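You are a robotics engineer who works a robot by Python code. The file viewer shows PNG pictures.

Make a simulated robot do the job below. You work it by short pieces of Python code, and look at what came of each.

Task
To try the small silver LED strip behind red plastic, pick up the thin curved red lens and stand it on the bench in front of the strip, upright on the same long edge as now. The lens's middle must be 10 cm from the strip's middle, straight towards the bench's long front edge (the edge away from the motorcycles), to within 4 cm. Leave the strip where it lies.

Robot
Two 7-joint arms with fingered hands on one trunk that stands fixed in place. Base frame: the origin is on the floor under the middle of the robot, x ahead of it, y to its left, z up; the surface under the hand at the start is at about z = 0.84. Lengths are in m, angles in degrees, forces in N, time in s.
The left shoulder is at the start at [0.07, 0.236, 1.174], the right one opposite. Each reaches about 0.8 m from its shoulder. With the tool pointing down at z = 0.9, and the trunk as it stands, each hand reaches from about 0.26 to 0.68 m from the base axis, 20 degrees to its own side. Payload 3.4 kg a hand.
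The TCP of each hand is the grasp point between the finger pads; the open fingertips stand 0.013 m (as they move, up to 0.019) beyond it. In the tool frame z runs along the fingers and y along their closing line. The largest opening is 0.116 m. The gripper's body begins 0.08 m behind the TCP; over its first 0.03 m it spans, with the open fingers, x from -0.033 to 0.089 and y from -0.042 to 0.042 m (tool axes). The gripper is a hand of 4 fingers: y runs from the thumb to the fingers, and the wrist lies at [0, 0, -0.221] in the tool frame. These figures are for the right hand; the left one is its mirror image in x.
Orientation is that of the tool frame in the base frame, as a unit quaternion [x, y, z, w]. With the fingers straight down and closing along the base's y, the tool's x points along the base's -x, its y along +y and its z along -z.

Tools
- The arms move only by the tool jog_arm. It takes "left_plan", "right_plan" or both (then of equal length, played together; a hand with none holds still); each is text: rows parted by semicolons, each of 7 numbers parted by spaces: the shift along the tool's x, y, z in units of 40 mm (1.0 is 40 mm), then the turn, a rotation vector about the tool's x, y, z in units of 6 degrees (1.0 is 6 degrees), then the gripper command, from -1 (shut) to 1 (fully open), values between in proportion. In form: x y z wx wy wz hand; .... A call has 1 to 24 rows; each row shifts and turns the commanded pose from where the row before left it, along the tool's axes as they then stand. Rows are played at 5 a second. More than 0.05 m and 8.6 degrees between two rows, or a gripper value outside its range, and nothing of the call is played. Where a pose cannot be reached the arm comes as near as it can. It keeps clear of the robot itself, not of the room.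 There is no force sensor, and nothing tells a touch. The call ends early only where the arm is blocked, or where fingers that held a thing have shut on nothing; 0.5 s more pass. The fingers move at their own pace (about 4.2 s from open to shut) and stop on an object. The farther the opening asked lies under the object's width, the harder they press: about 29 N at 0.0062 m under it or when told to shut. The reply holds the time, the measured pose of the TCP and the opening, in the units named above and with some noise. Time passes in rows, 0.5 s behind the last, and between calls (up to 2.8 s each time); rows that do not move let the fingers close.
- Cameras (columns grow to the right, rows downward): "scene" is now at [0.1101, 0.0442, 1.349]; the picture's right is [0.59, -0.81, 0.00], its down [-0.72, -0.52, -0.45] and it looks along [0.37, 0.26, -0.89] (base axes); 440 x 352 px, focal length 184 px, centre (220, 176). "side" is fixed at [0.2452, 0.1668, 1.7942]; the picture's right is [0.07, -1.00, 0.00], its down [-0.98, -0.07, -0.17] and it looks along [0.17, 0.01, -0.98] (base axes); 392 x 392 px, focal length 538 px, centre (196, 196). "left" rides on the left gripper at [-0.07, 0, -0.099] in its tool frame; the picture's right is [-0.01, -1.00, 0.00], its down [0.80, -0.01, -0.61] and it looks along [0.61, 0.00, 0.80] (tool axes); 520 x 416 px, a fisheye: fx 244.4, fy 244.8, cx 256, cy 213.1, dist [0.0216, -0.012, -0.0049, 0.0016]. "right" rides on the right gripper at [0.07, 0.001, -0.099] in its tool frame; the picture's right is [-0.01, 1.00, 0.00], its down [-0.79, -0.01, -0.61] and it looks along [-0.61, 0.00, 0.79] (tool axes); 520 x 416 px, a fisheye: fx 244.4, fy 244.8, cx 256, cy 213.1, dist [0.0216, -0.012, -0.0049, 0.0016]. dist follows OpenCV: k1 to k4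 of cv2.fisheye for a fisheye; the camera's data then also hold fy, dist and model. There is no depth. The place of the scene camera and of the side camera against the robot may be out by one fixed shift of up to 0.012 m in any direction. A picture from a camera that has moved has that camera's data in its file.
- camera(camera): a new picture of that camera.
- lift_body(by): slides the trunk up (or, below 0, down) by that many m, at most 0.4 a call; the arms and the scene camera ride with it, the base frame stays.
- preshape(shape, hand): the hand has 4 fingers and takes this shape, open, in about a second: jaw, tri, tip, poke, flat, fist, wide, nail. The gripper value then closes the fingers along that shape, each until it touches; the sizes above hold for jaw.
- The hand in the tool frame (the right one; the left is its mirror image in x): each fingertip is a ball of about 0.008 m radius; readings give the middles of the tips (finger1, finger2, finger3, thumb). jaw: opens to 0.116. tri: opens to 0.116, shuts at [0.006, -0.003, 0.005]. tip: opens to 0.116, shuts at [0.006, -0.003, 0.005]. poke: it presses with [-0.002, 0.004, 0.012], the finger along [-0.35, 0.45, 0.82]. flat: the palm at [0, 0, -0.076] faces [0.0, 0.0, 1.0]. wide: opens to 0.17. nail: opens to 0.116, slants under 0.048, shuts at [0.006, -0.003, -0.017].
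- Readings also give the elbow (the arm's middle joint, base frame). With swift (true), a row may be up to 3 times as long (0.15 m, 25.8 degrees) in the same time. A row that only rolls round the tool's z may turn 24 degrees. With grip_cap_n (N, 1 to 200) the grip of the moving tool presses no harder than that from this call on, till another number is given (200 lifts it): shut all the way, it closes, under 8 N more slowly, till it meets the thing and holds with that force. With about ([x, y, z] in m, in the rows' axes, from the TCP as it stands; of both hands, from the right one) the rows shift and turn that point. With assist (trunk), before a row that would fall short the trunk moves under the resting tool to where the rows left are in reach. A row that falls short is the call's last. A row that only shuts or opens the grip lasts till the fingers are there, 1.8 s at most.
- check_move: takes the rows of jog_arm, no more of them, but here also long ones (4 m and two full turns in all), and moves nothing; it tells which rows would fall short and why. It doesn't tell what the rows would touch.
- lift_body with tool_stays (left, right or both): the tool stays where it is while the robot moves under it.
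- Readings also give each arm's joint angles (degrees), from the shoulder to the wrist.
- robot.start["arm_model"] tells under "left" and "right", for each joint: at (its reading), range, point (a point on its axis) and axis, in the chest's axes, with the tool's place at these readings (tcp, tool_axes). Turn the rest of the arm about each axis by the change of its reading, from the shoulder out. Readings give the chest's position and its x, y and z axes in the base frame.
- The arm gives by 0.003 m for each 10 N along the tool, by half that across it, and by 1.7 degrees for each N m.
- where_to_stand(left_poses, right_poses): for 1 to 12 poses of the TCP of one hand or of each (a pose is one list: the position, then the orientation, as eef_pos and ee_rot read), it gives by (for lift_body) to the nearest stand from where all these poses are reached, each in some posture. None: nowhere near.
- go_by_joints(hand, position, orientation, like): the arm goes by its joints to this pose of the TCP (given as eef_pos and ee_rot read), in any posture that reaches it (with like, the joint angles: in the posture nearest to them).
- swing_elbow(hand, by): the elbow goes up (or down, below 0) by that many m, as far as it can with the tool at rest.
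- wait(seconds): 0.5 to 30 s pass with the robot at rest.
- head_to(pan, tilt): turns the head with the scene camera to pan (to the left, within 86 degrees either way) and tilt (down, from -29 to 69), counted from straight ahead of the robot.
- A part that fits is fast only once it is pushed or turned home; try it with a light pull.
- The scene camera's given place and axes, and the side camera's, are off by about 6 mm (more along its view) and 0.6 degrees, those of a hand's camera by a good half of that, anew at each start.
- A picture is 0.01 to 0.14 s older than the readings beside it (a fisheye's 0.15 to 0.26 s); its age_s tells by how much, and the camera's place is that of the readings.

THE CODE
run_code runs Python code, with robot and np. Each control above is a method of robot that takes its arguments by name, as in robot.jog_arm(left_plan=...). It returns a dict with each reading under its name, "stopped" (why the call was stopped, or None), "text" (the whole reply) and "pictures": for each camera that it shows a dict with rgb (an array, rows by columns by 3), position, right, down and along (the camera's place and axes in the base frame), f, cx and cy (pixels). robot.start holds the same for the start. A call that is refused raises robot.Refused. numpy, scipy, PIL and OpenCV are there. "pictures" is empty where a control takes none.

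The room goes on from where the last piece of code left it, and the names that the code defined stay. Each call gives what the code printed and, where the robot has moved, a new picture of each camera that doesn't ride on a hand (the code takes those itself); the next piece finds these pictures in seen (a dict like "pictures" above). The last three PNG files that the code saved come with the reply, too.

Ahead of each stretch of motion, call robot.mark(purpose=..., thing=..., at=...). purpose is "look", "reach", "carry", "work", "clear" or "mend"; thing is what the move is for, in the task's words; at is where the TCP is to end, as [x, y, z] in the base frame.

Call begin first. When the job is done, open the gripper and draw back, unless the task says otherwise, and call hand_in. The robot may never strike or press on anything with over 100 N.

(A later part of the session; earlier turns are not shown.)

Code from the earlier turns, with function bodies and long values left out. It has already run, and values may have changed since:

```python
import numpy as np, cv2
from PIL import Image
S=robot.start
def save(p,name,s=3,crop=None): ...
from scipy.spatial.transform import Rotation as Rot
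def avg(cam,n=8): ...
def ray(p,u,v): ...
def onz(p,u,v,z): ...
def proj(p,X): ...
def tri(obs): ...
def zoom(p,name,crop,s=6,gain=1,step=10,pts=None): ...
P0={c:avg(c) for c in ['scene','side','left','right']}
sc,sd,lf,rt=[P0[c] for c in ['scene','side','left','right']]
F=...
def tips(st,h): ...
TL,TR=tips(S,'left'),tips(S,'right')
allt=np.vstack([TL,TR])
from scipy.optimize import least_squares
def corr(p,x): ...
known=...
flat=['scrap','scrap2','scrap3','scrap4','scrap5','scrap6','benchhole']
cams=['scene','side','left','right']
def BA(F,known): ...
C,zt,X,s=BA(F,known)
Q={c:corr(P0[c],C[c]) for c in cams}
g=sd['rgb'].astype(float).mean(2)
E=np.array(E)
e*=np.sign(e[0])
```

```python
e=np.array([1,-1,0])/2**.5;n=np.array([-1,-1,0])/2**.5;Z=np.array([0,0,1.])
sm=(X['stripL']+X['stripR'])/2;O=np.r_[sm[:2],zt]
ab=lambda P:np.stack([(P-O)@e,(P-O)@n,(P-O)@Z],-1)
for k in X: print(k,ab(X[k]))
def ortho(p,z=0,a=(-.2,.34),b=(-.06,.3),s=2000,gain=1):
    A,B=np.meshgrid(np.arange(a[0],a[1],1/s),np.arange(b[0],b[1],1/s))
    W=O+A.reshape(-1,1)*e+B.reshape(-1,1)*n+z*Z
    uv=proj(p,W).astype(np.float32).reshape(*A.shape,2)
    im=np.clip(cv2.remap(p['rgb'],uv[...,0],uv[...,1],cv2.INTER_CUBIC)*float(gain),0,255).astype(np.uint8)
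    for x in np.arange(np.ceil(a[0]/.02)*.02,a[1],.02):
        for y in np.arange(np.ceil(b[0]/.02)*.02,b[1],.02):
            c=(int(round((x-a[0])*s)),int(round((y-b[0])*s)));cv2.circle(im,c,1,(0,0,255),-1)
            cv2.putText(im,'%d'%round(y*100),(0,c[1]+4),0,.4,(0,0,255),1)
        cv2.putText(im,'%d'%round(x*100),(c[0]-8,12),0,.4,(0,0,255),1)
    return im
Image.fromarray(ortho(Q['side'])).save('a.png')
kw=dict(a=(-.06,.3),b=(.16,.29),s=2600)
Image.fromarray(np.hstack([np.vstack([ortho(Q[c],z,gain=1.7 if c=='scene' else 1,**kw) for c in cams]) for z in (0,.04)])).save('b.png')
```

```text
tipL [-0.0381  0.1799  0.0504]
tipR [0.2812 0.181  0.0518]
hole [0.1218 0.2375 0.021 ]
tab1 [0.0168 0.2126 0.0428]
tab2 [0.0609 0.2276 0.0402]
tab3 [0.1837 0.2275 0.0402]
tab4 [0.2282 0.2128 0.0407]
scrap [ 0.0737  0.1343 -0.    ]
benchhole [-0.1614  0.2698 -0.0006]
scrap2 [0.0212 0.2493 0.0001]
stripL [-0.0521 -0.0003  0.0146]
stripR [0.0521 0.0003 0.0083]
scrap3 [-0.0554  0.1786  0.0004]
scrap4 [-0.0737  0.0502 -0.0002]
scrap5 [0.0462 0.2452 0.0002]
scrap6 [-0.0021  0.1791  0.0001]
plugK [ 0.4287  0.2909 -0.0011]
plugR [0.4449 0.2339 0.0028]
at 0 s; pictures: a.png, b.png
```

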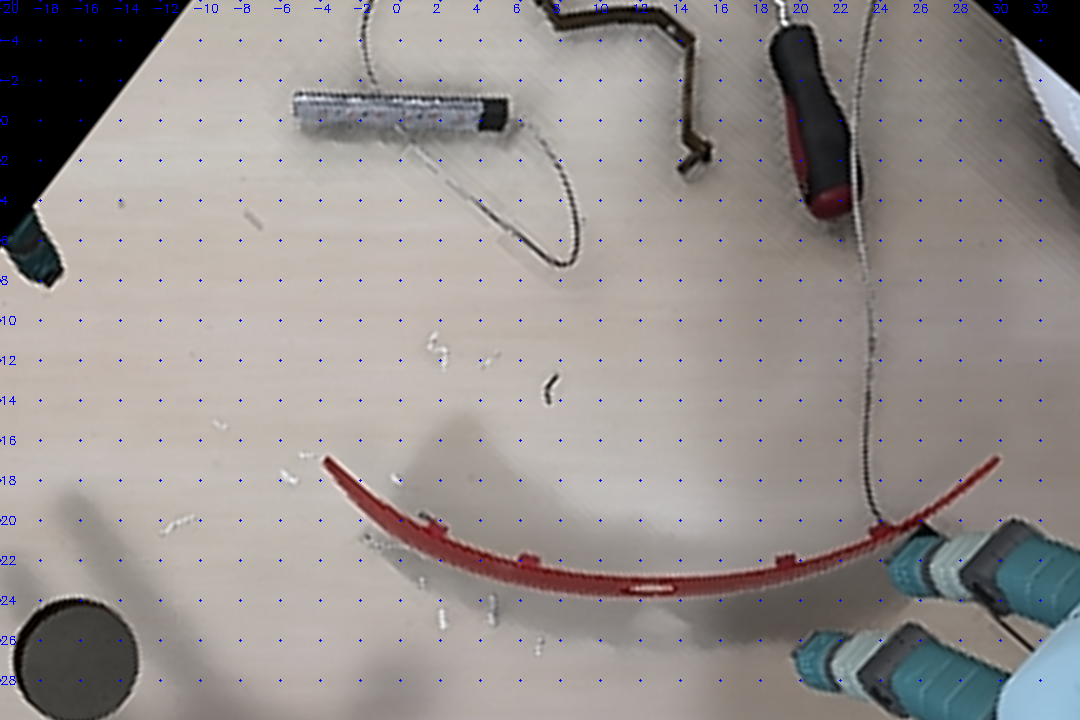

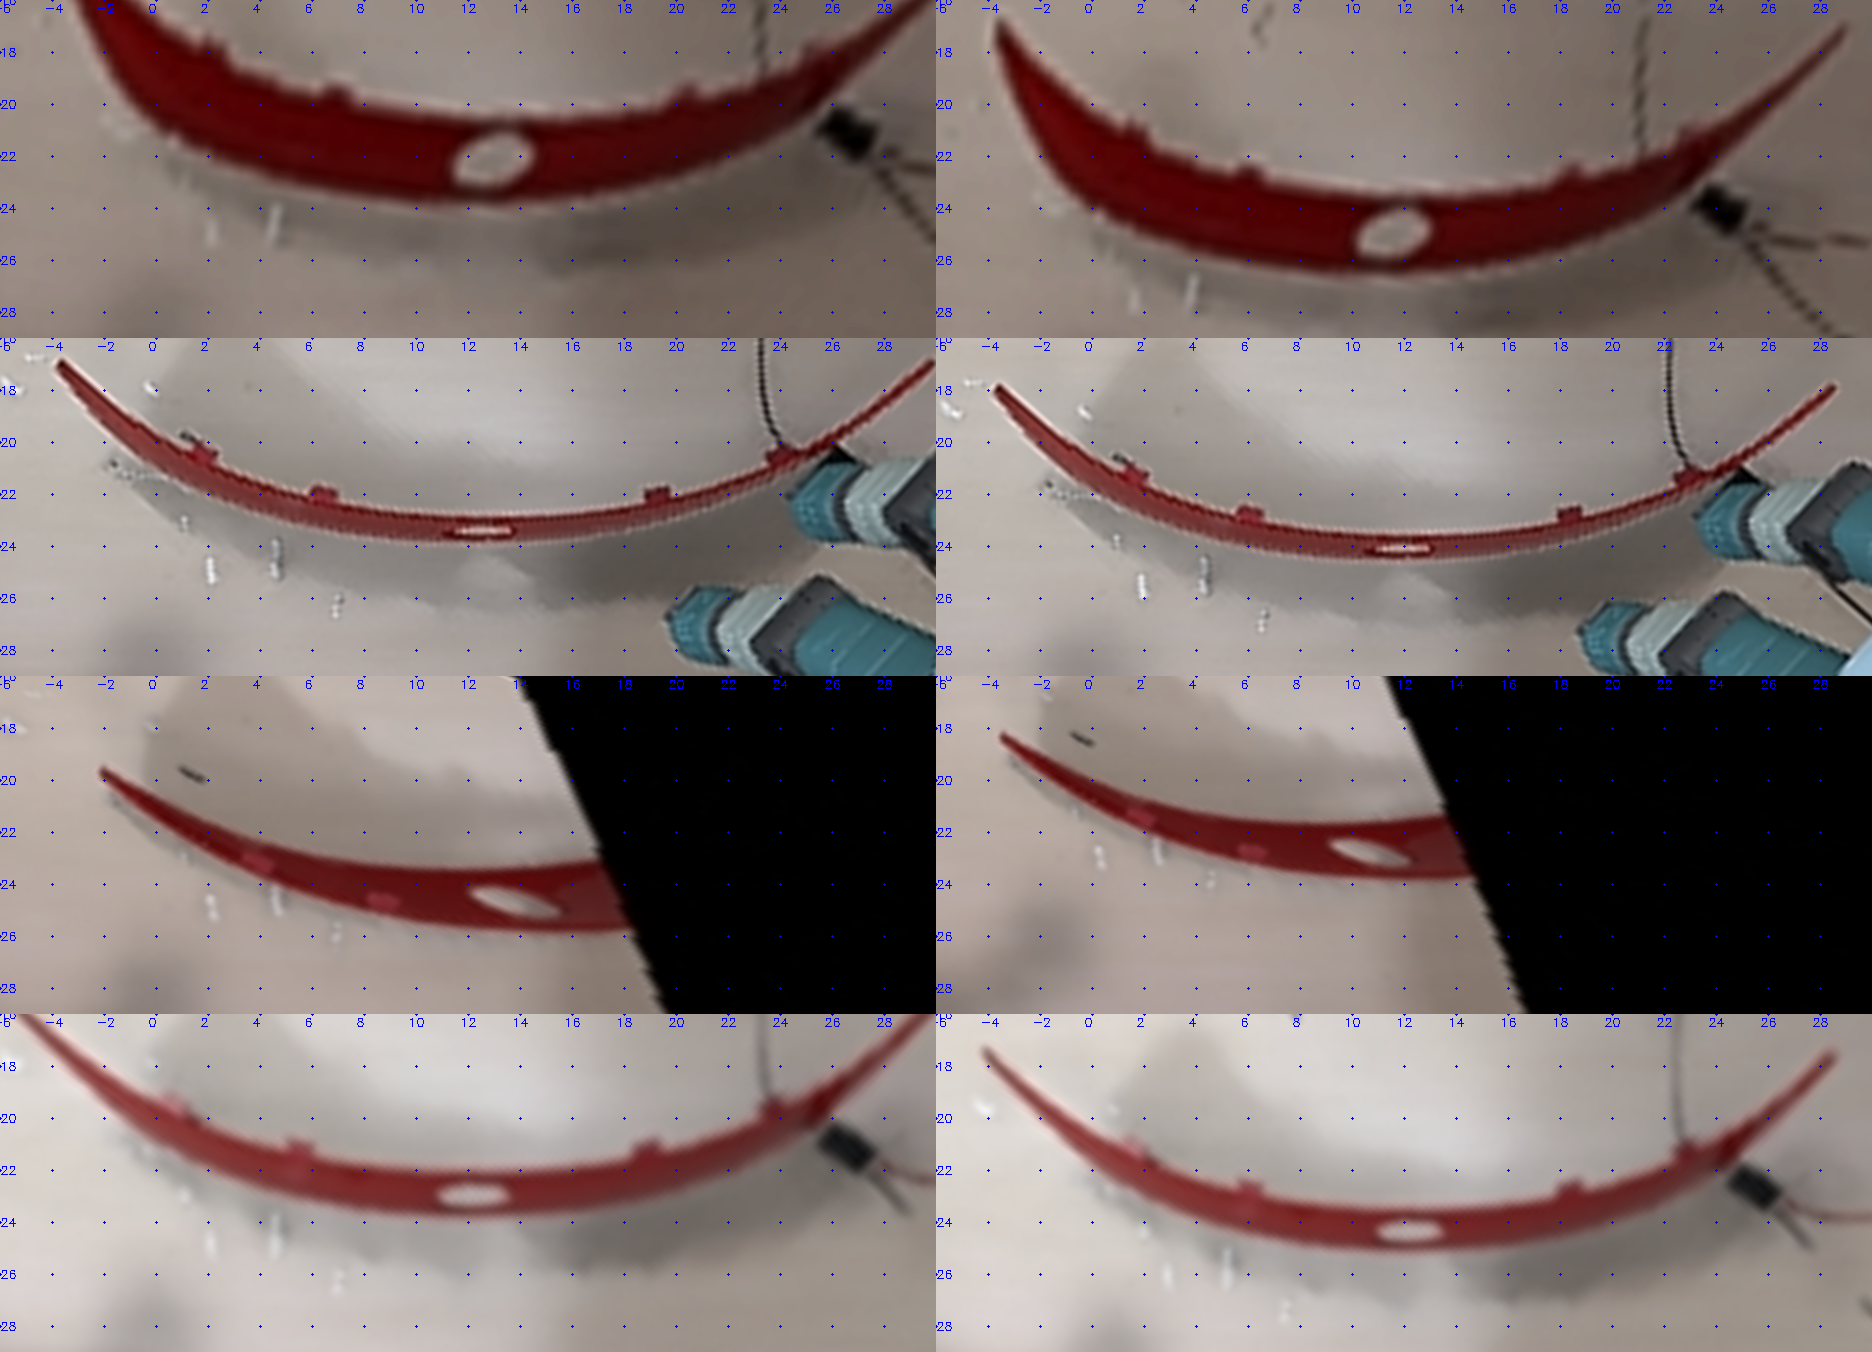

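```python
W=lambda a,b,z:O+a*e+b*n+z*Z
Rg=Rot.from_matrix(np.stack([-e,-n,-Z],1));print(Rg.as_quat(),np.linalg.det(np.stack([-e,-n,-Z],1)))
def pose(st): return np.array(st['left_eef_pos']),Rot.from_quat(st['left_ee_rot'])
def rows(p,R,path):
    out=[]
    for q,Rq,g in path:
        d=R.inv().apply(q-p)/.04;w=np.degrees((R.inv()*Rq).as_rotvec())/6
        out.append(' '.join('%.4f'%x for x in [*d,*w,g]));p,R=q,Rq
    return '; '.join(out)
def ease(N): return (1-np.cos(np.pi*np.arange(1,N+1)/N))/2
def rl(R0,R1,s): return R0*Rot.from_rotvec((R0.inv()*R1).as_rotvec()*s)
G=lambda w:w/.116*2-1
p0,R0_=pose(S);pre=W(.122,.2365,.082);print(pre)
path=[(p0+(pre-p0)*s,rl(R0_,Rg,s),G(.044)) for s in ease(15)]
plan=rows(p0,R0_,path)
print(robot.check_move(left_plan=plan)['text'])
print(robot.check_move(left_plan=rows(p0,R0_,path+[(W(.122,.2365,.026),Rg,-1),(W(.122,.2365,.06),Rg,-1),(W(0,.105,.06),Rg,-1),(W(0,.105,.026),Rg,-1),(W(0,.105,.16),Rg,-1)]))['text'])
```

```text
[ 0.3827  0.9239 -0.      0.    ] 0.9999999999999999
[0.4604 0.1775 0.9206]
every row is in reach
left fingertips at the last pose, as now bent (base frame): [[0.519, 0.208, 0.916], [0.492, 0.235, 0.916], [0.398, 0.142, 0.916], [0.425, 0.115, 0.916]]
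every row is in reach
left fingertips at the last pose, as now bent (base frame): [[0.526, 0.387, 0.994], [0.499, 0.414, 0.994], [0.405, 0.321, 0.994], [0.432, 0.294, 0.994]]
at 0 s; pictures: scene, side
```

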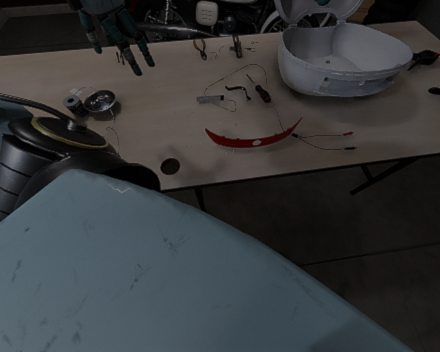

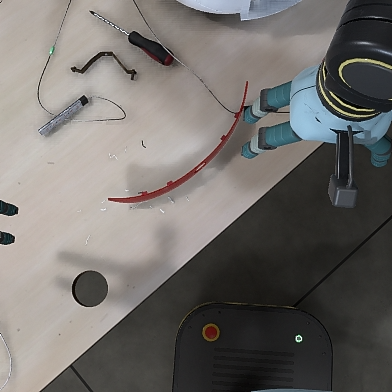

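```python
robot.mark(purpose='reach',thing='thin curved red lens',at=W(.122,.2365,.029).round(4).tolist())
st=robot.jog_arm(left_plan=plan);print(st['text'])
L1=avg('left',4);L1['name']='left'
pts=np.vstack([np.array([X[k] for k in ['tipL','tipR','hole','tab1','tab2','tab3','tab4','scrap','scrap2','scrap3','scrap5','scrap6','stripL','stripR','benchhole']]),tips(st,'left')])
zoom(corr(L1,C['left']),'a.png',(0,0,520,416),3,step=20,pts=pts)
```

```text
time: 4.2
left_eef_pos: [0.4603, 0.1768, 0.922]
left_ee_rot: [0.384, 0.923, 0.002, -0.001]
left_opening: 0.0436
left_shape: jaw
left_fingertips: [[-0.0192, 0.0292, 0.0043], [0.0185, 0.0303, 0.0056], [0.0197, -0.0302, 0.005], [-0.0185, -0.0297, 0.0049]]
left_joint angles: [-55.5, 146.2, 42.0, 106.3, -66.9, 59.1, -81.5]
left_elbow: [0.2776, 0.3721, 1.2882]
right_eef_pos: [0.4088, 0.0568, 1.252]
right_ee_rot: [-0.001, 1.0, -0.001, -0.001]
right_opening: 0.1161
right_shape: jaw
right_fingertips: [[0.0186, 0.0653, 0.005], [-0.0191, 0.0658, 0.0038], [-0.0196, -0.0657, 0.0045], [0.0194, -0.0659, 0.0052]]
right_joint angles: [125.1, -4.3, -78.0, 55.9, 116.4, -115.3, -20.1]
right_elbow: [0.2852, -0.186, 1.3321]
left joints allow a turn about the tool's z of: [90.0, -250.0]
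trunk travel left (down, up): [-0.68, 0.26]
chest position: [0.0038, 0.0016, 1.1729]
chest axes: [[1.0, 0.0, -0.0029], [0.0, 1.0, -0.001], [0.0029, 0.001, 1.0]]
head pan, tilt: [35.9, 63.1]
at 4 s; pictures: scene, side, a.png
```

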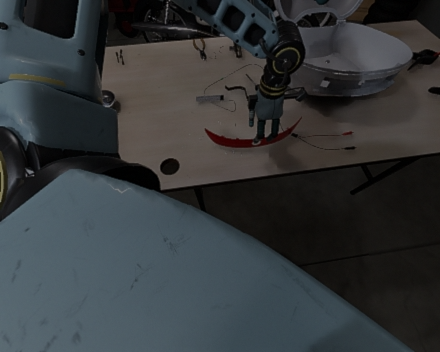

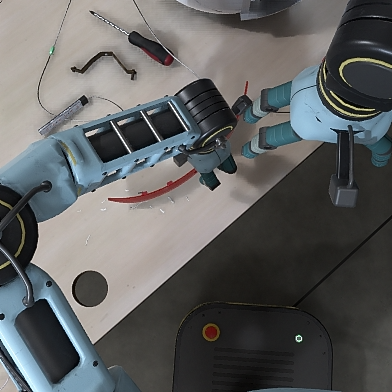

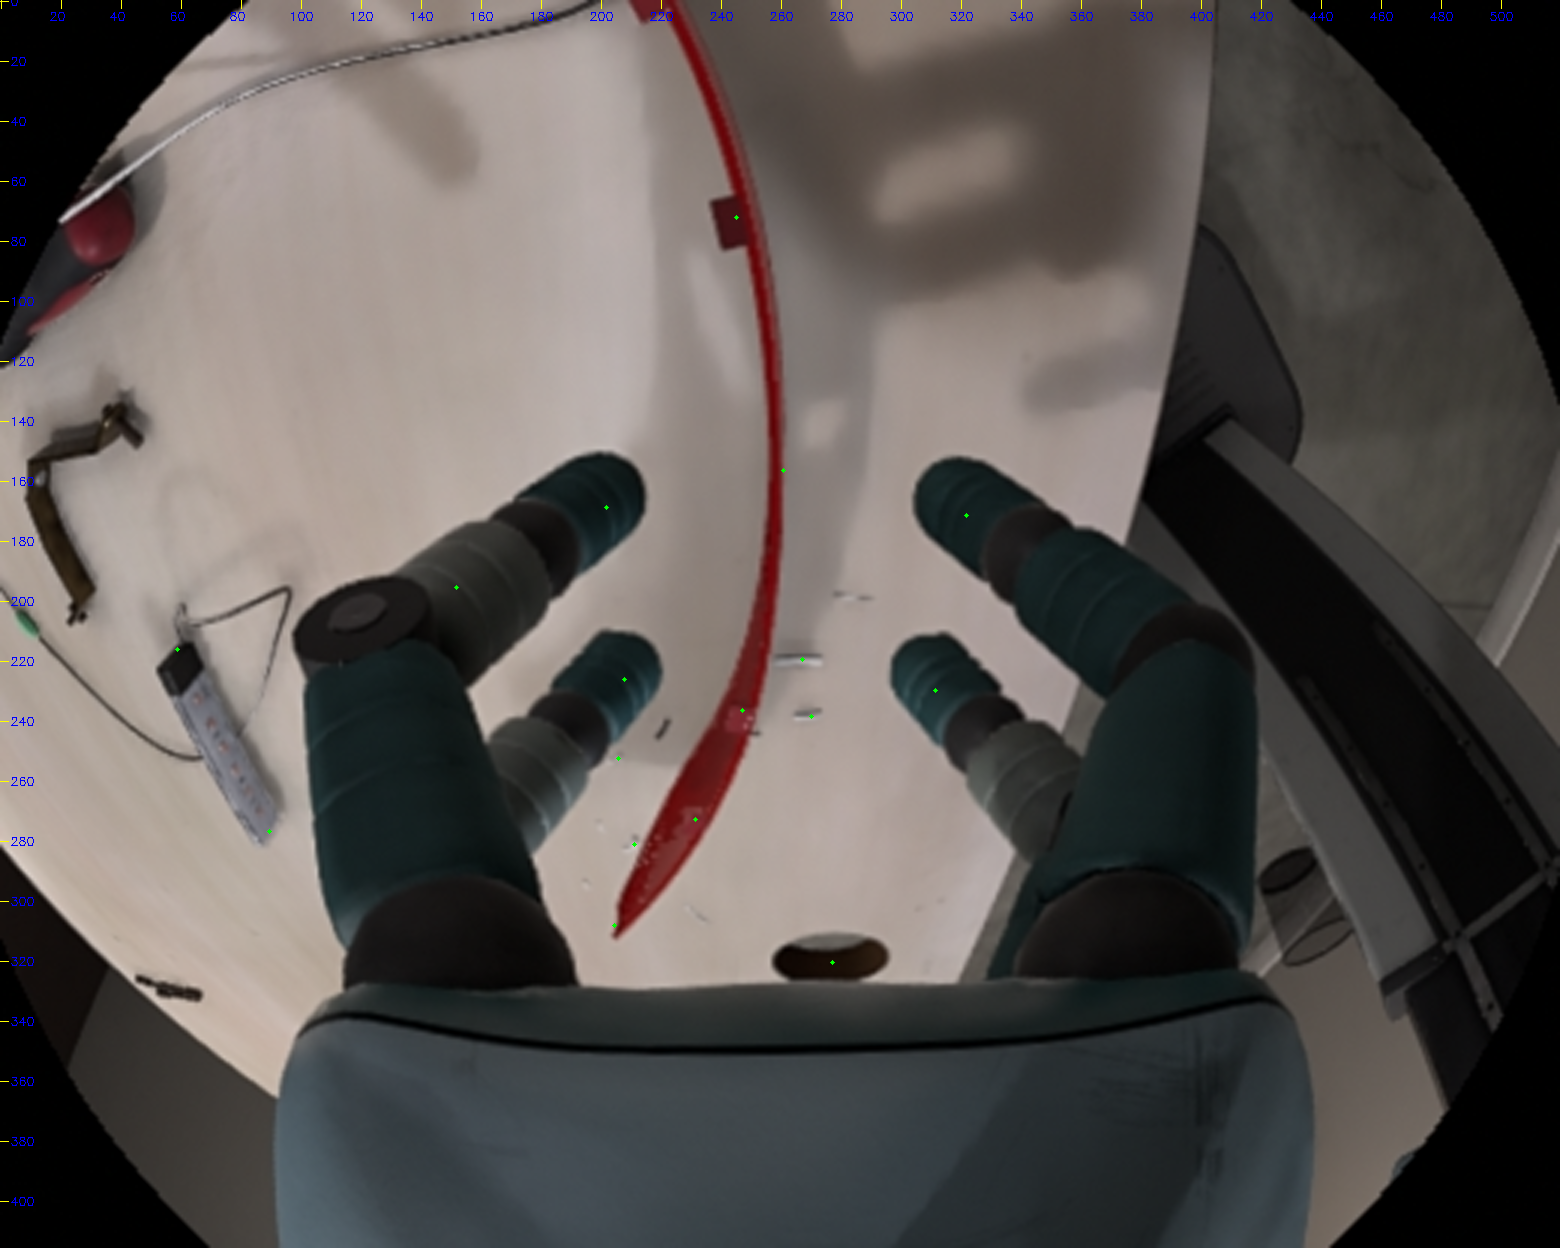

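```python
p,R=pose(st);gp=W(.122,.2358,.030)
path=[(p+(gp-p)*s,rl(R,Rg,s),G(.022)) for s in ease(6)]
st=robot.jog_arm(left_plan=rows(p,R,path),grip_cap_n=12);print(st['text']);print(ab(pose(st)[0]))
L2=avg('left',4);L2['name']='left'
pts[-4:]=tips(st,'left')
zoom(corr(L2,C['left']),'a.png',(120,0,400,350),4,step=20,pts=pts)
s2=avg('scene',6);zoom(corr(s2,C['scene']),'b.png',(195,95,315,165),10,1.9,pts=pts)
```

```text
time: 5.8
left_eef_pos: [0.4592, 0.1756, 0.8674]
left_ee_rot: [0.385, 0.923, -0.002, 0.002]
left_opening: 0.0227
left_shape: jaw
left_fingertips: [[-0.0192, 0.0187, 0.0049], [0.0186, 0.019, 0.0053], [0.0193, -0.0189, 0.0046], [-0.02, -0.0198, 0.0047]]
left_joint angles: [-63.9, 146.6, 42.1, 104.5, -73.8, 54.3, -78.7]
left_elbow: [0.2942, 0.3709, 1.258]
right_eef_pos: [0.4086, 0.057, 1.2518]
right_ee_rot: [-0.002, 1.0, -0.001, -0.001]
right_opening: 0.1161
right_shape: jaw
right_fingertips: [[0.0186, 0.0653, 0.005], [-0.0191, 0.0658, 0.0038], [-0.0196, -0.0657, 0.0045], [0.0194, -0.0659, 0.0052]]
right_joint angles: [125.1, -4.3, -78.0, 55.9, 116.4, -115.3, -20.0]
right_elbow: [0.2852, -0.186, 1.3321]
left joints allow a turn about the tool's z of: [90.0, -250.0]
trunk travel left (down, up): [-0.68, 0.26]
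chest position: [0.0038, 0.0016, 1.173]
chest axes: [[1.0, 0.0, -0.0029], [0.0, 1.0, -0.001], [0.0029, 0.001, 1.0]]
head pan, tilt: [35.9, 63.1]
[0.1225 0.2387 0.0288]
at 6 s; pictures: scene, side, a.png, b.png
```

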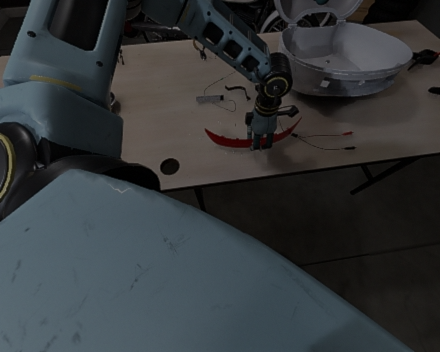

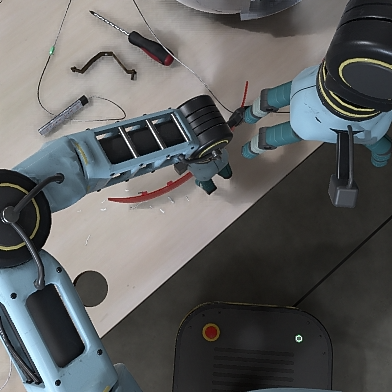

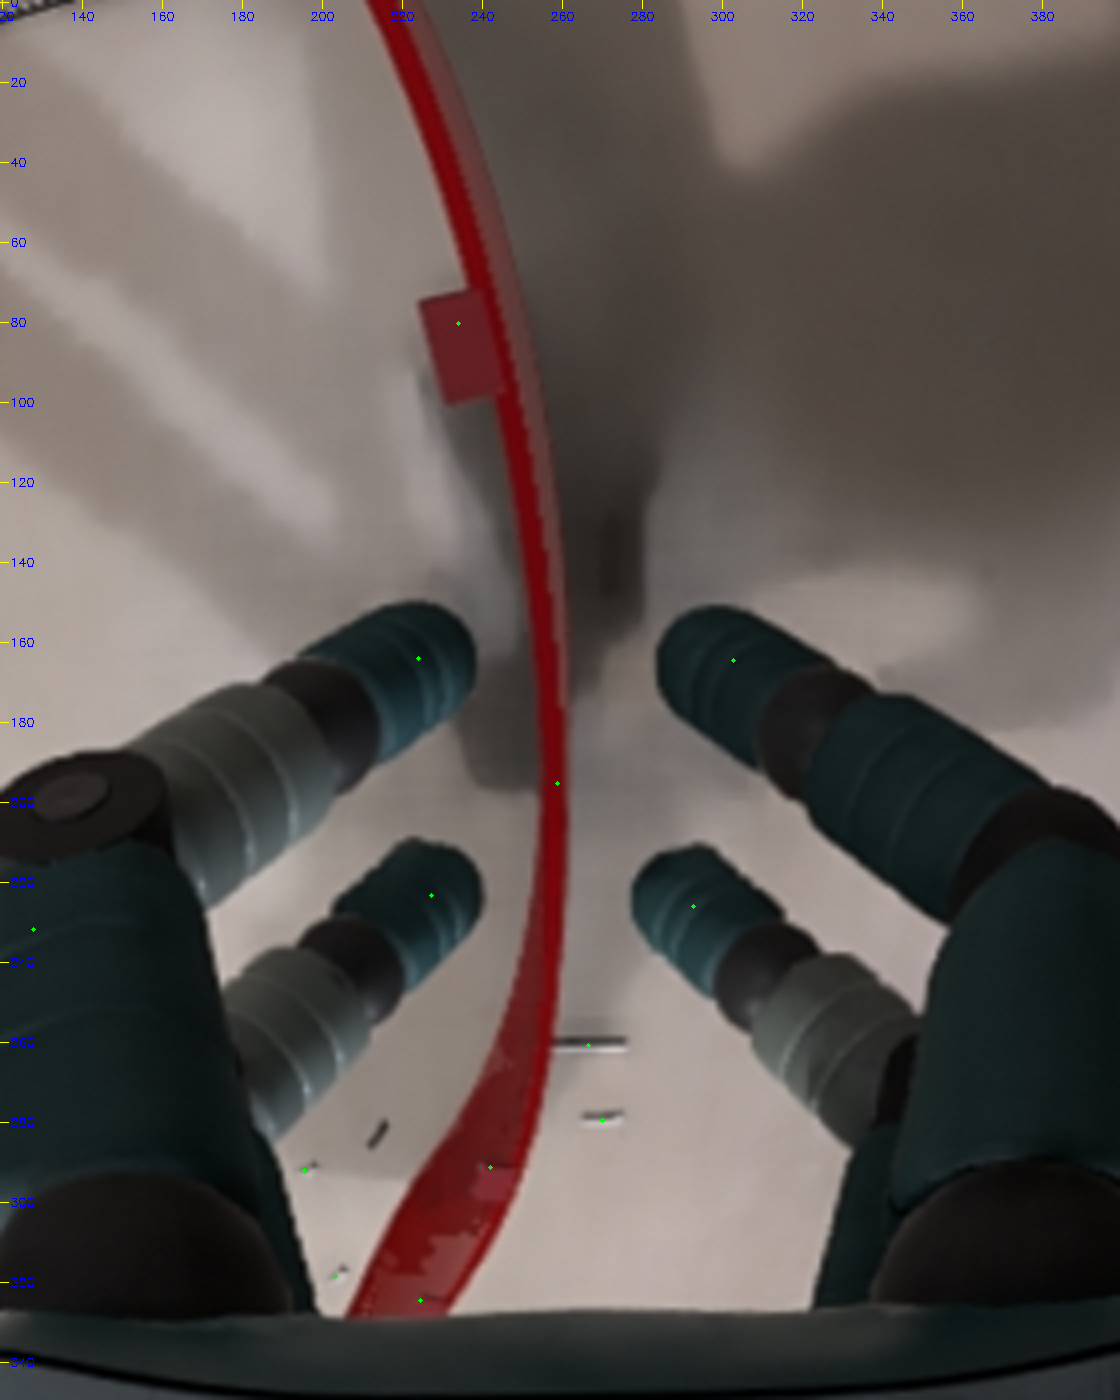

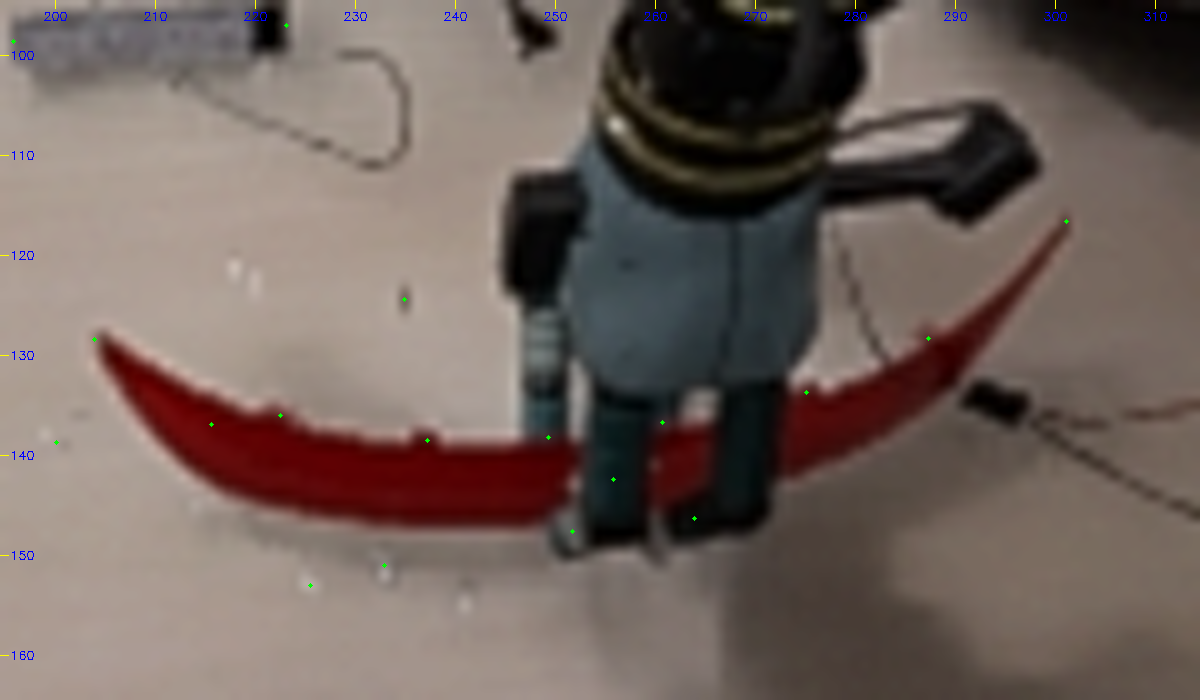

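```python
st=robot.jog_arm(left_plan='0 0.04 0 0 0 0 -1; 0 0 0 0 0 0 -1',grip_cap_n=12);print(st['text']);print(ab(pose(st)[0]))
stG=st
L3=avg('left',4);L3['name']='left'
pts[-4:]=tips(st,'left')
zoom(corr(L3,C['left']),'a.png',(120,0,400,350),4,step=20,pts=pts)
s3=avg('scene',6);zoom(corr(s3,C['scene']),'b.png',(195,95,315,165),10,1.9,pts=pts)
```

```text
time: 6.7
left_eef_pos: [0.46, 0.1768, 0.8676]
left_ee_rot: [0.385, 0.923, -0.002, 0.002]
left_opening: 0.0003
left_shape: jaw
left_fingertips: [[-0.0187, 0.0095, 0.0047], [0.0193, 0.0081, 0.0048], [0.0193, -0.0091, 0.005], [-0.0192, -0.0086, 0.005]]
left_joint angles: [-63.9, 146.5, 42.1, 104.3, -73.7, 54.3, -79.0]
left_elbow: [0.2942, 0.3709, 1.258]
right_eef_pos: [0.4086, 0.0569, 1.2518]
right_ee_rot: [-0.001, 1.0, -0.001, -0.001]
right_opening: 0.1161
right_shape: jaw
right_fingertips: [[0.0186, 0.0653, 0.005], [-0.0191, 0.0658, 0.0038], [-0.0196, -0.0657, 0.0045], [0.0194, -0.0659, 0.0052]]
right_joint angles: [125.1, -4.3, -78.0, 55.9, 116.4, -115.3, -20.0]
right_elbow: [0.2852, -0.186, 1.3321]
left joints allow a turn about the tool's z of: [90.0, -250.0]
trunk travel left (down, up): [-0.68, 0.26]
chest position: [0.0038, 0.0015, 1.173]
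chest axes: [[1.0, 0.0, -0.0029], [0.0, 1.0, -0.0009], [0.0029, 0.0009, 1.0]]
head pan, tilt: [35.9, 63.1]
[0.1222 0.2373 0.029 ]
at 7 s; pictures: scene, side, a.png, b.png
```

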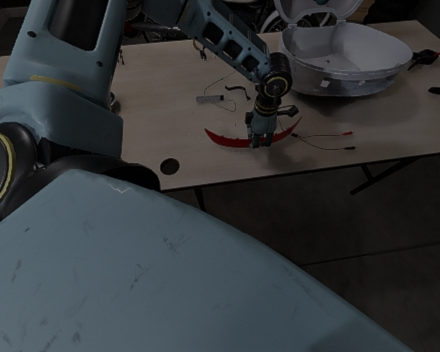

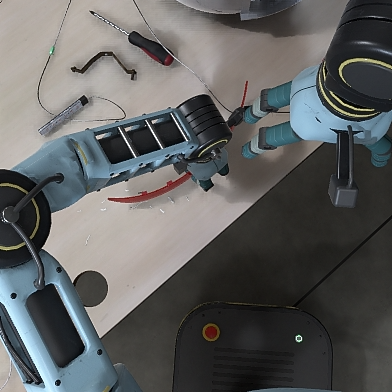

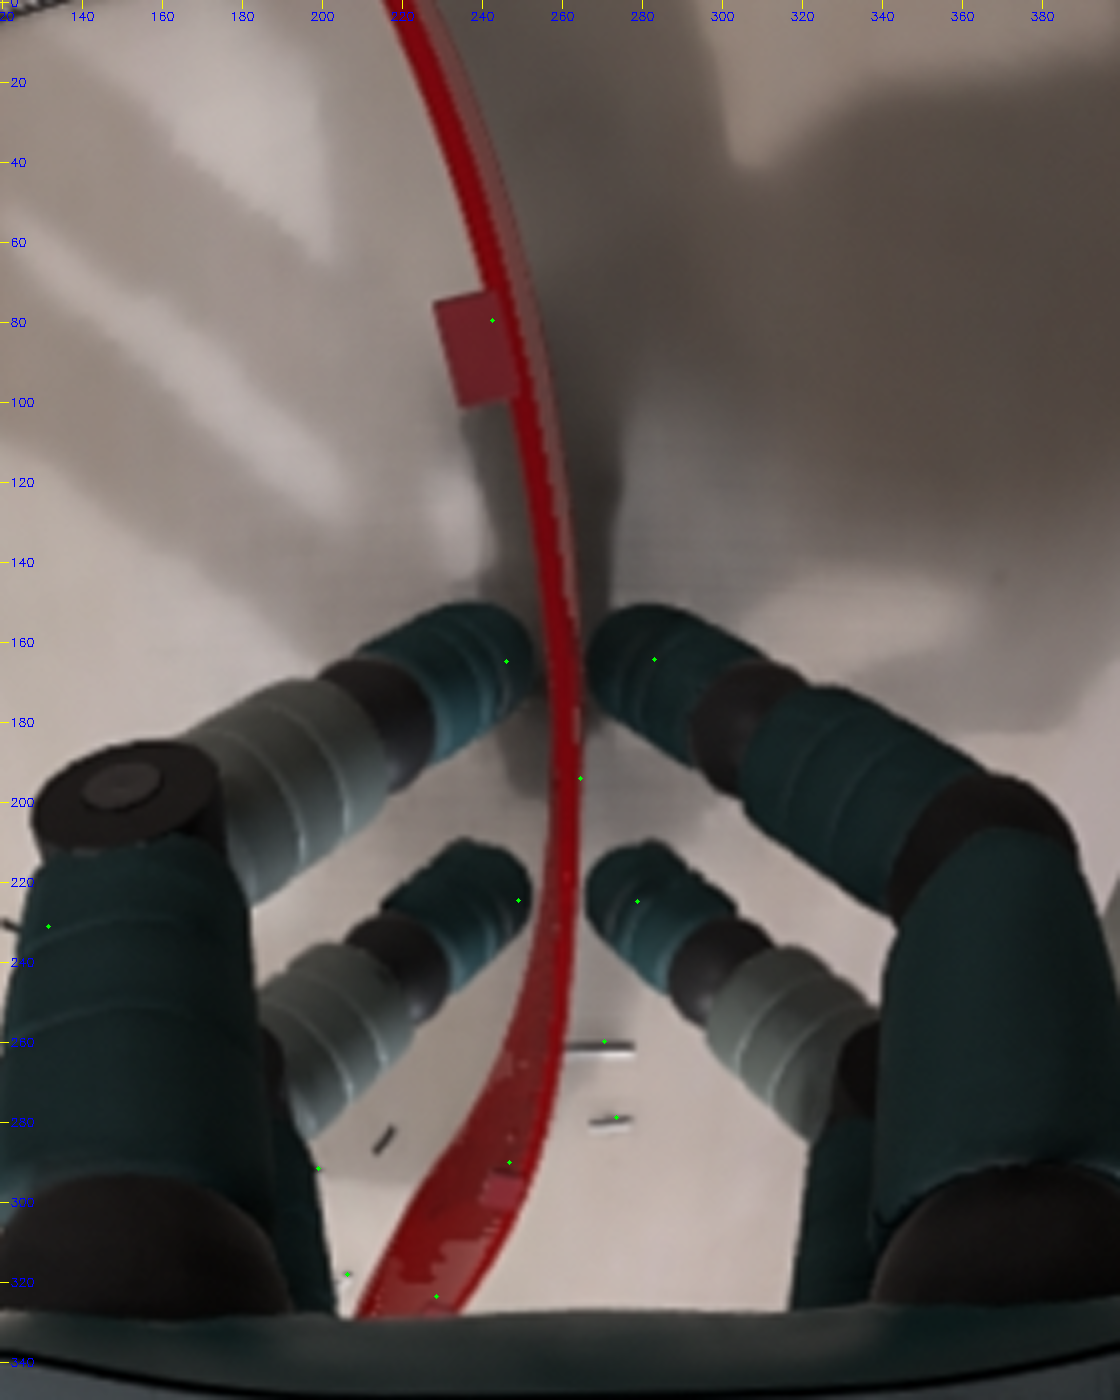

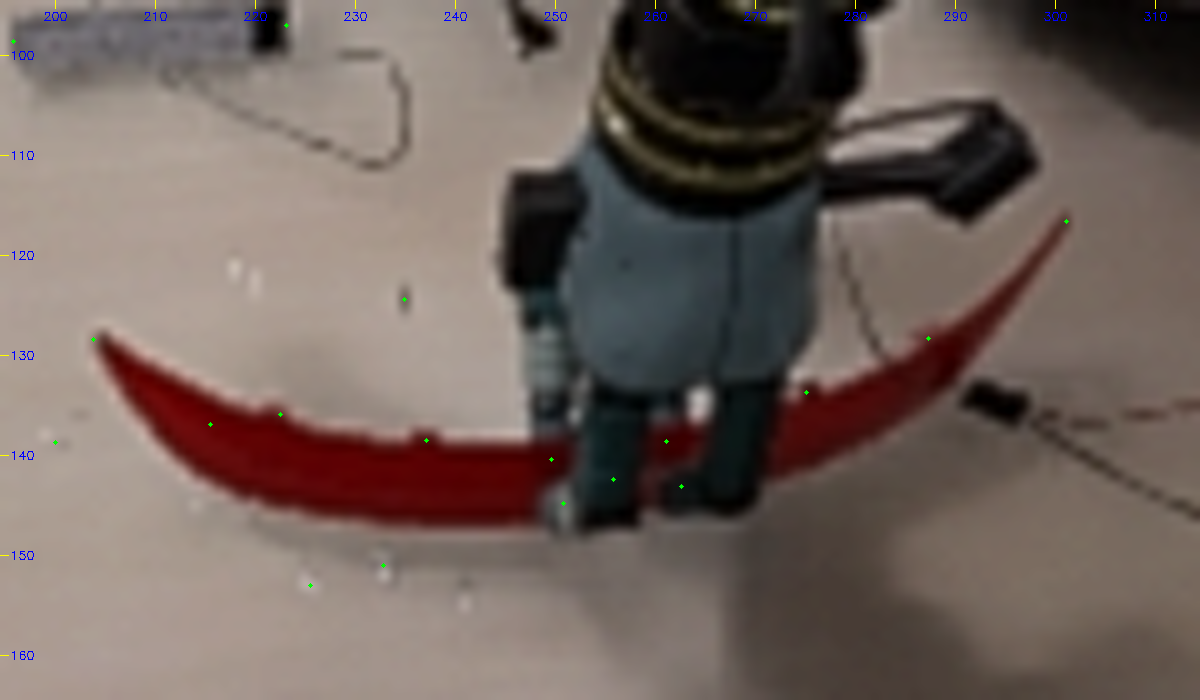

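```python
pG,RG=pose(stG)
goal=pG+(0-.122)*e+(.104-.2365)*n
robot.mark(purpose='carry',thing='thin curved red lens',at=goal.round(4).tolist())
path=[(pG+Z*.04*s,RG,-1) for s in ease(5)]
st=robot.jog_arm(left_plan=rows(pG,RG,path));print(st['text'][:420],st['stopped']);print(ab(pose(st)[0]))
L4=avg('left',4)
lensP=np.array([X[k] for k in ['tipL','tipR','hole','tab1','tab2','tab3','tab4']])
def held(st):
    p,R=pose(st);return p+(R*RG.inv()).apply(lensP-pG)
zoom(corr(L4,C['left']),'a.png',(120,0,400,350),4,step=20,pts=held(st))
s4=avg('scene',6);zoom(corr(s4,C['scene']),'b.png',(195,85,335,165),9,1.9,pts=held(st))
d4=avg('side',4);zoom(corr(d4,C['side']),'c.png',(25,45,275,225),5,pts=held(st))
```

```text
time: 8.2
left_eef_pos: [0.4611, 0.1781, 0.9069]
left_ee_rot: [0.385, 0.923, -0.002, 0.002]
left_opening: 0.0009
left_shape: jaw
left_fingertips: [[-0.0198, 0.0071, 0.0046], [0.0184, 0.0074, 0.0045], [0.0194, -0.0072, 0.0041], [-0.0184, -0.0061, 0.004]]
left_joint angles: [-58.8, 144.6, 43.6, 105.9, -70.2, 58.8, -80.7]
left_elbow: [0.2827, 0.3777, 1.2741]
right_eef_pos: [0.4087, 0.057, 1.2518]
right_ee_rot: [-0.001,  None
[0.122  0.2356 0.0683]
at 8 s; pictures: scene, side, a.png, b.png, c.png
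```

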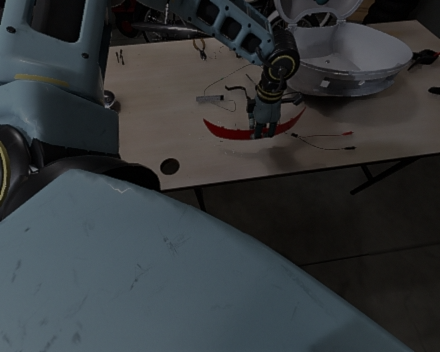

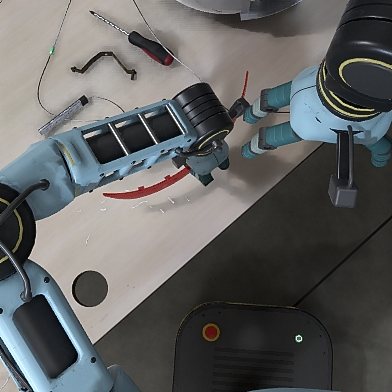

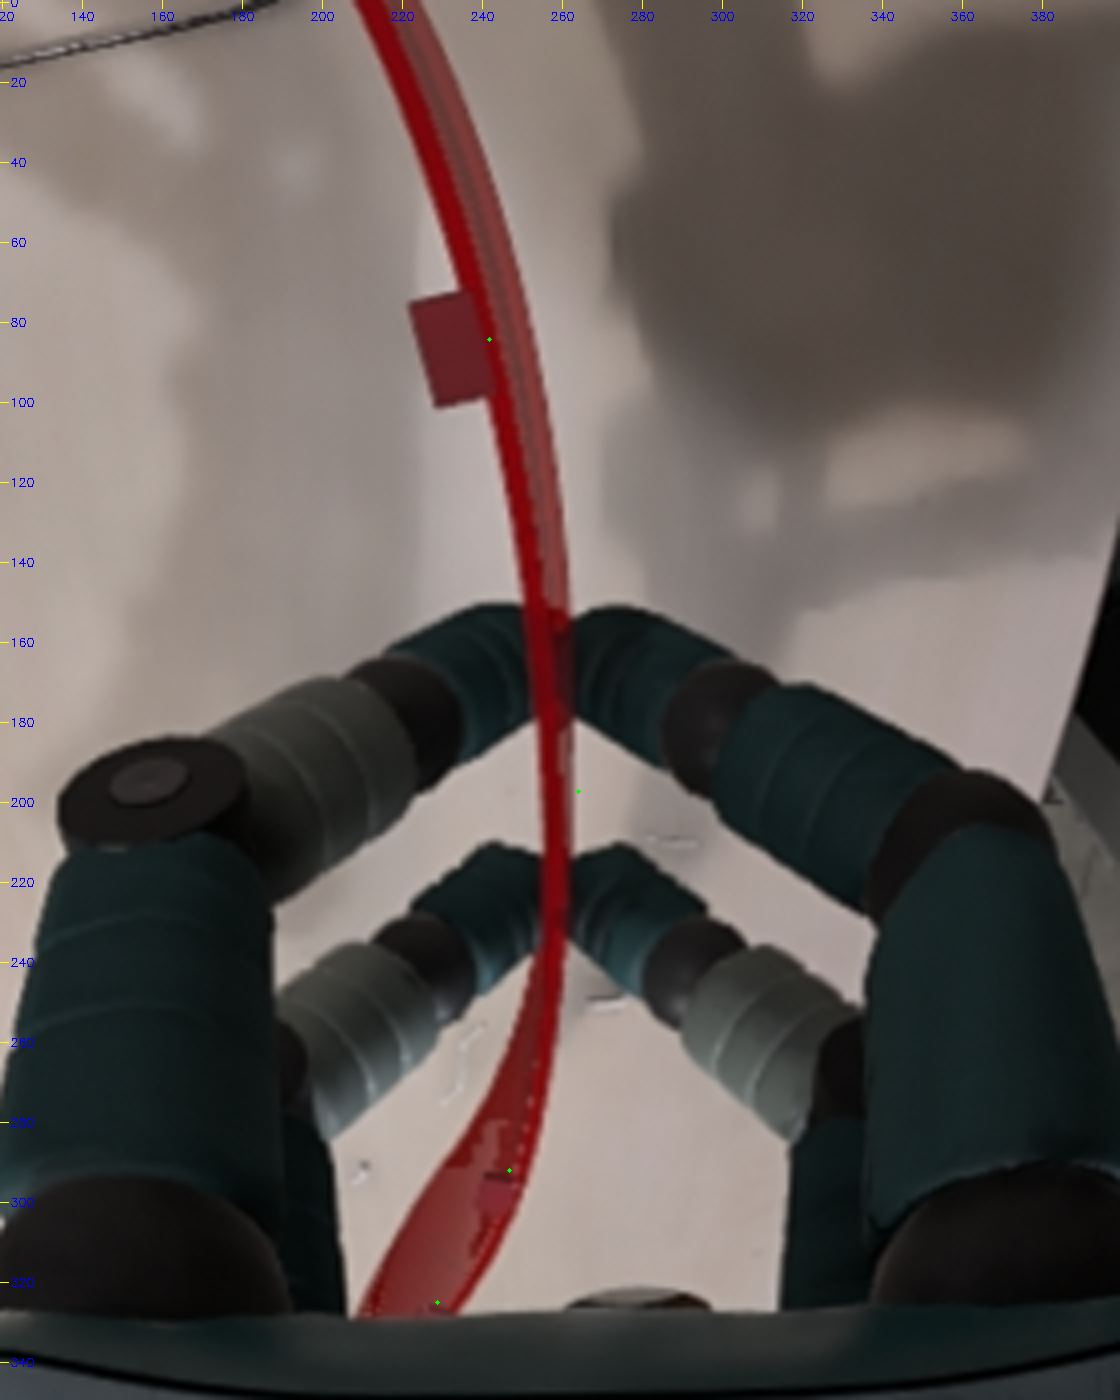

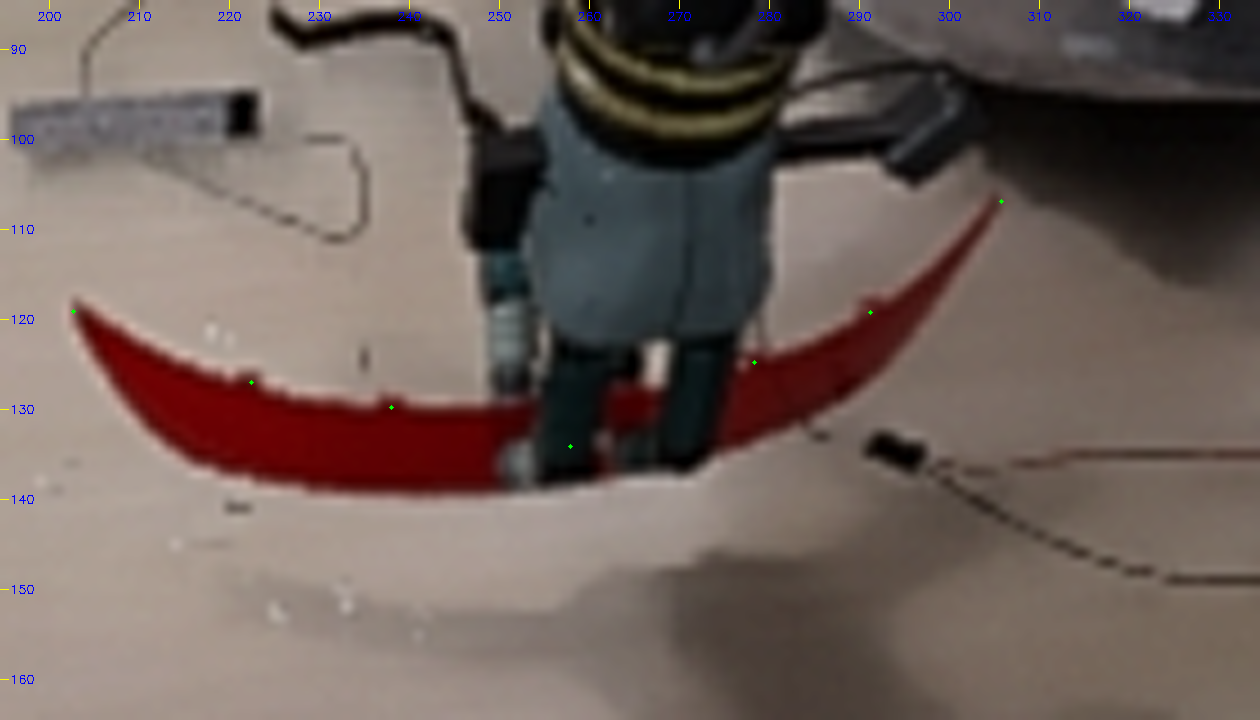

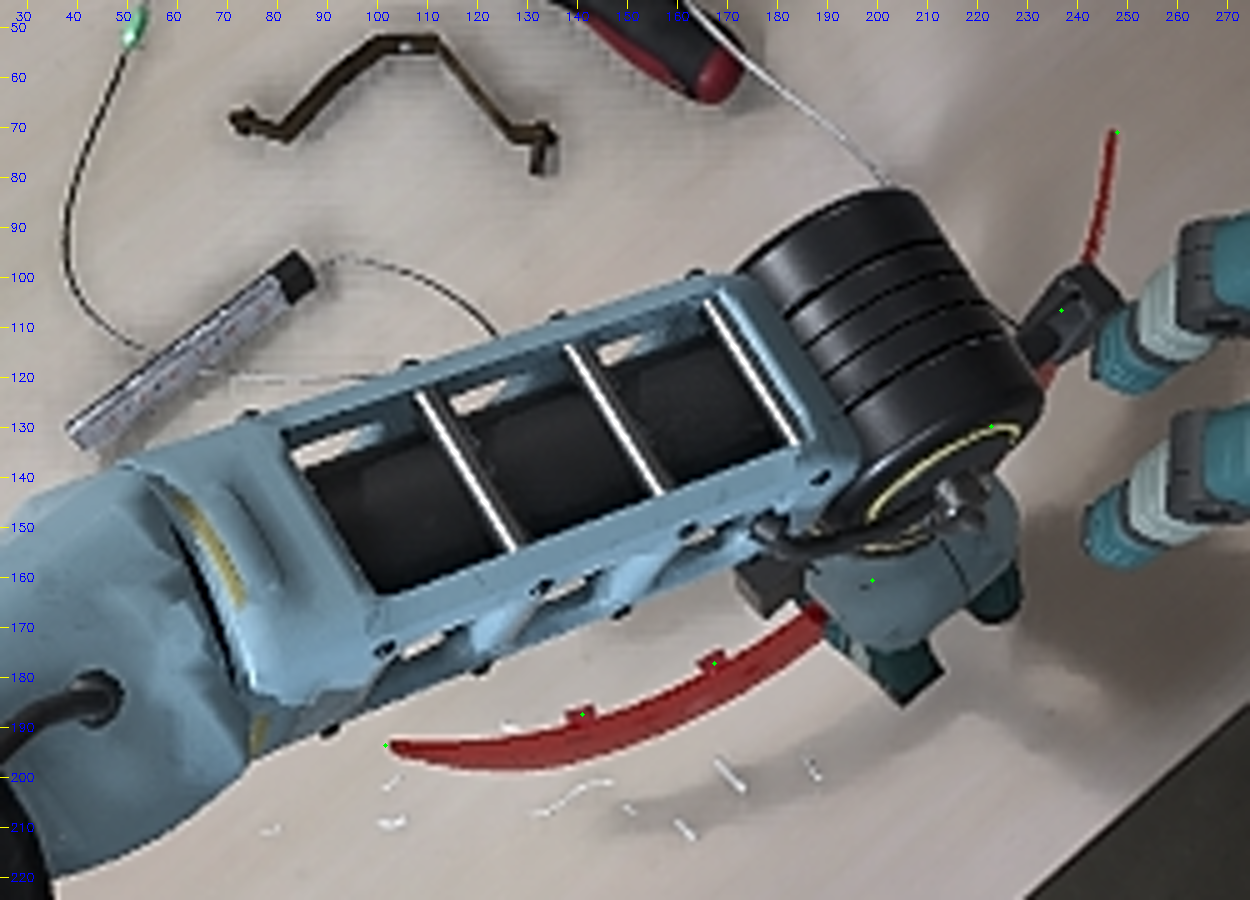

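```python
p,R=pose(st)
R1=Rot.from_rotvec(np.cross(Z,n)*np.radians(2.5))*RG
goal=W(0,.104,pG[2]-zt)
N=13;path=[]
for i,s in enumerate(ease(N)):
    t=np.clip(((i+1)/N-.5)/.5,0,1);sz=(1-np.cos(np.pi*t))/2
    q=p+(goal-p)*s;q[2]=p[2]+(goal[2]+.010-p[2])*sz
    path.append((q,rl(R,R1,s),-1))
plan=rows(p,R,path);chk=robot.check_move(left_plan=plan)['text'];print(chk)
assert chk.startswith('every row')
st=robot.jog_arm(left_plan=plan);print(st['text'],st['stopped']);print(ab(pose(st)[0]))
L5=avg('left',4)
zoom(corr(L5,C['left']),'a.png',(40,0,400,350),4,step=20,pts=held(st))
s5=avg('scene',6);zoom(corr(s5,C['scene']),'b.png',(155,65,295,145),9,1.9,pts=held(st))
d5=avg('side',4);zoom(corr(d5,C['side']),'c.png',(0,45,220,225),5,pts=held(st))
```

```text
every row is in reach
left fingertips at the last pose, as now bent (base frame): [[0.486, 0.349, 0.875], [0.458, 0.375, 0.875], [0.448, 0.365, 0.874], [0.476, 0.339, 0.874]]
time: 11.2
left_eef_pos: [0.4657, 0.3573, 0.8792]
left_ee_rot: [0.383, 0.924, 0.019, 0.01]
left_opening: 0.001
left_shape: jaw
left_fingertips: [[-0.0189, 0.007, 0.0042], [0.0184, 0.0074, 0.0045], [0.0194, -0.0072, 0.0041], [-0.0184, -0.0061, 0.004]]
left_joint angles: [-52.5, 123.5, 28.3, 102.0, -77.2, 57.9, -103.3]
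left_elbow: [0.2154, 0.4569, 1.2518]
right_eef_pos: [0.4087, 0.0571, 1.2518]
right_ee_rot: [-0.001, 1.0, -0.001, -0.001]
right_opening: 0.1161
right_shape: jaw
right_fingertips: [[0.0186, 0.0653, 0.005], [-0.0191, 0.0658, 0.0038], [-0.0196, -0.0657, 0.0045], [0.0194, -0.0659, 0.0052]]
right_joint angles: [124.9, -4.0, -78.0, 56.4, 116.4, -115.1, -19.9]
right_elbow: [0.2887, -0.1913, 1.3325]
left joints allow a turn about the tool's z of: [70.0, -290.0]
trunk travel left (down, up): [-0.68, 0.26]
chest position: [0.0025, 0.001, 1.174]
chest axes: [[1.0, 0.0, -0.0027], [0.0, 1.0, -0.0017], [0.0027, 0.0017, 1.0]]
head pan, tilt: [35.9, 63.1] None
[-0.0014  0.1056  0.0406]
at 11 s; pictures: scene, side, a.png, b.png, c.png
```

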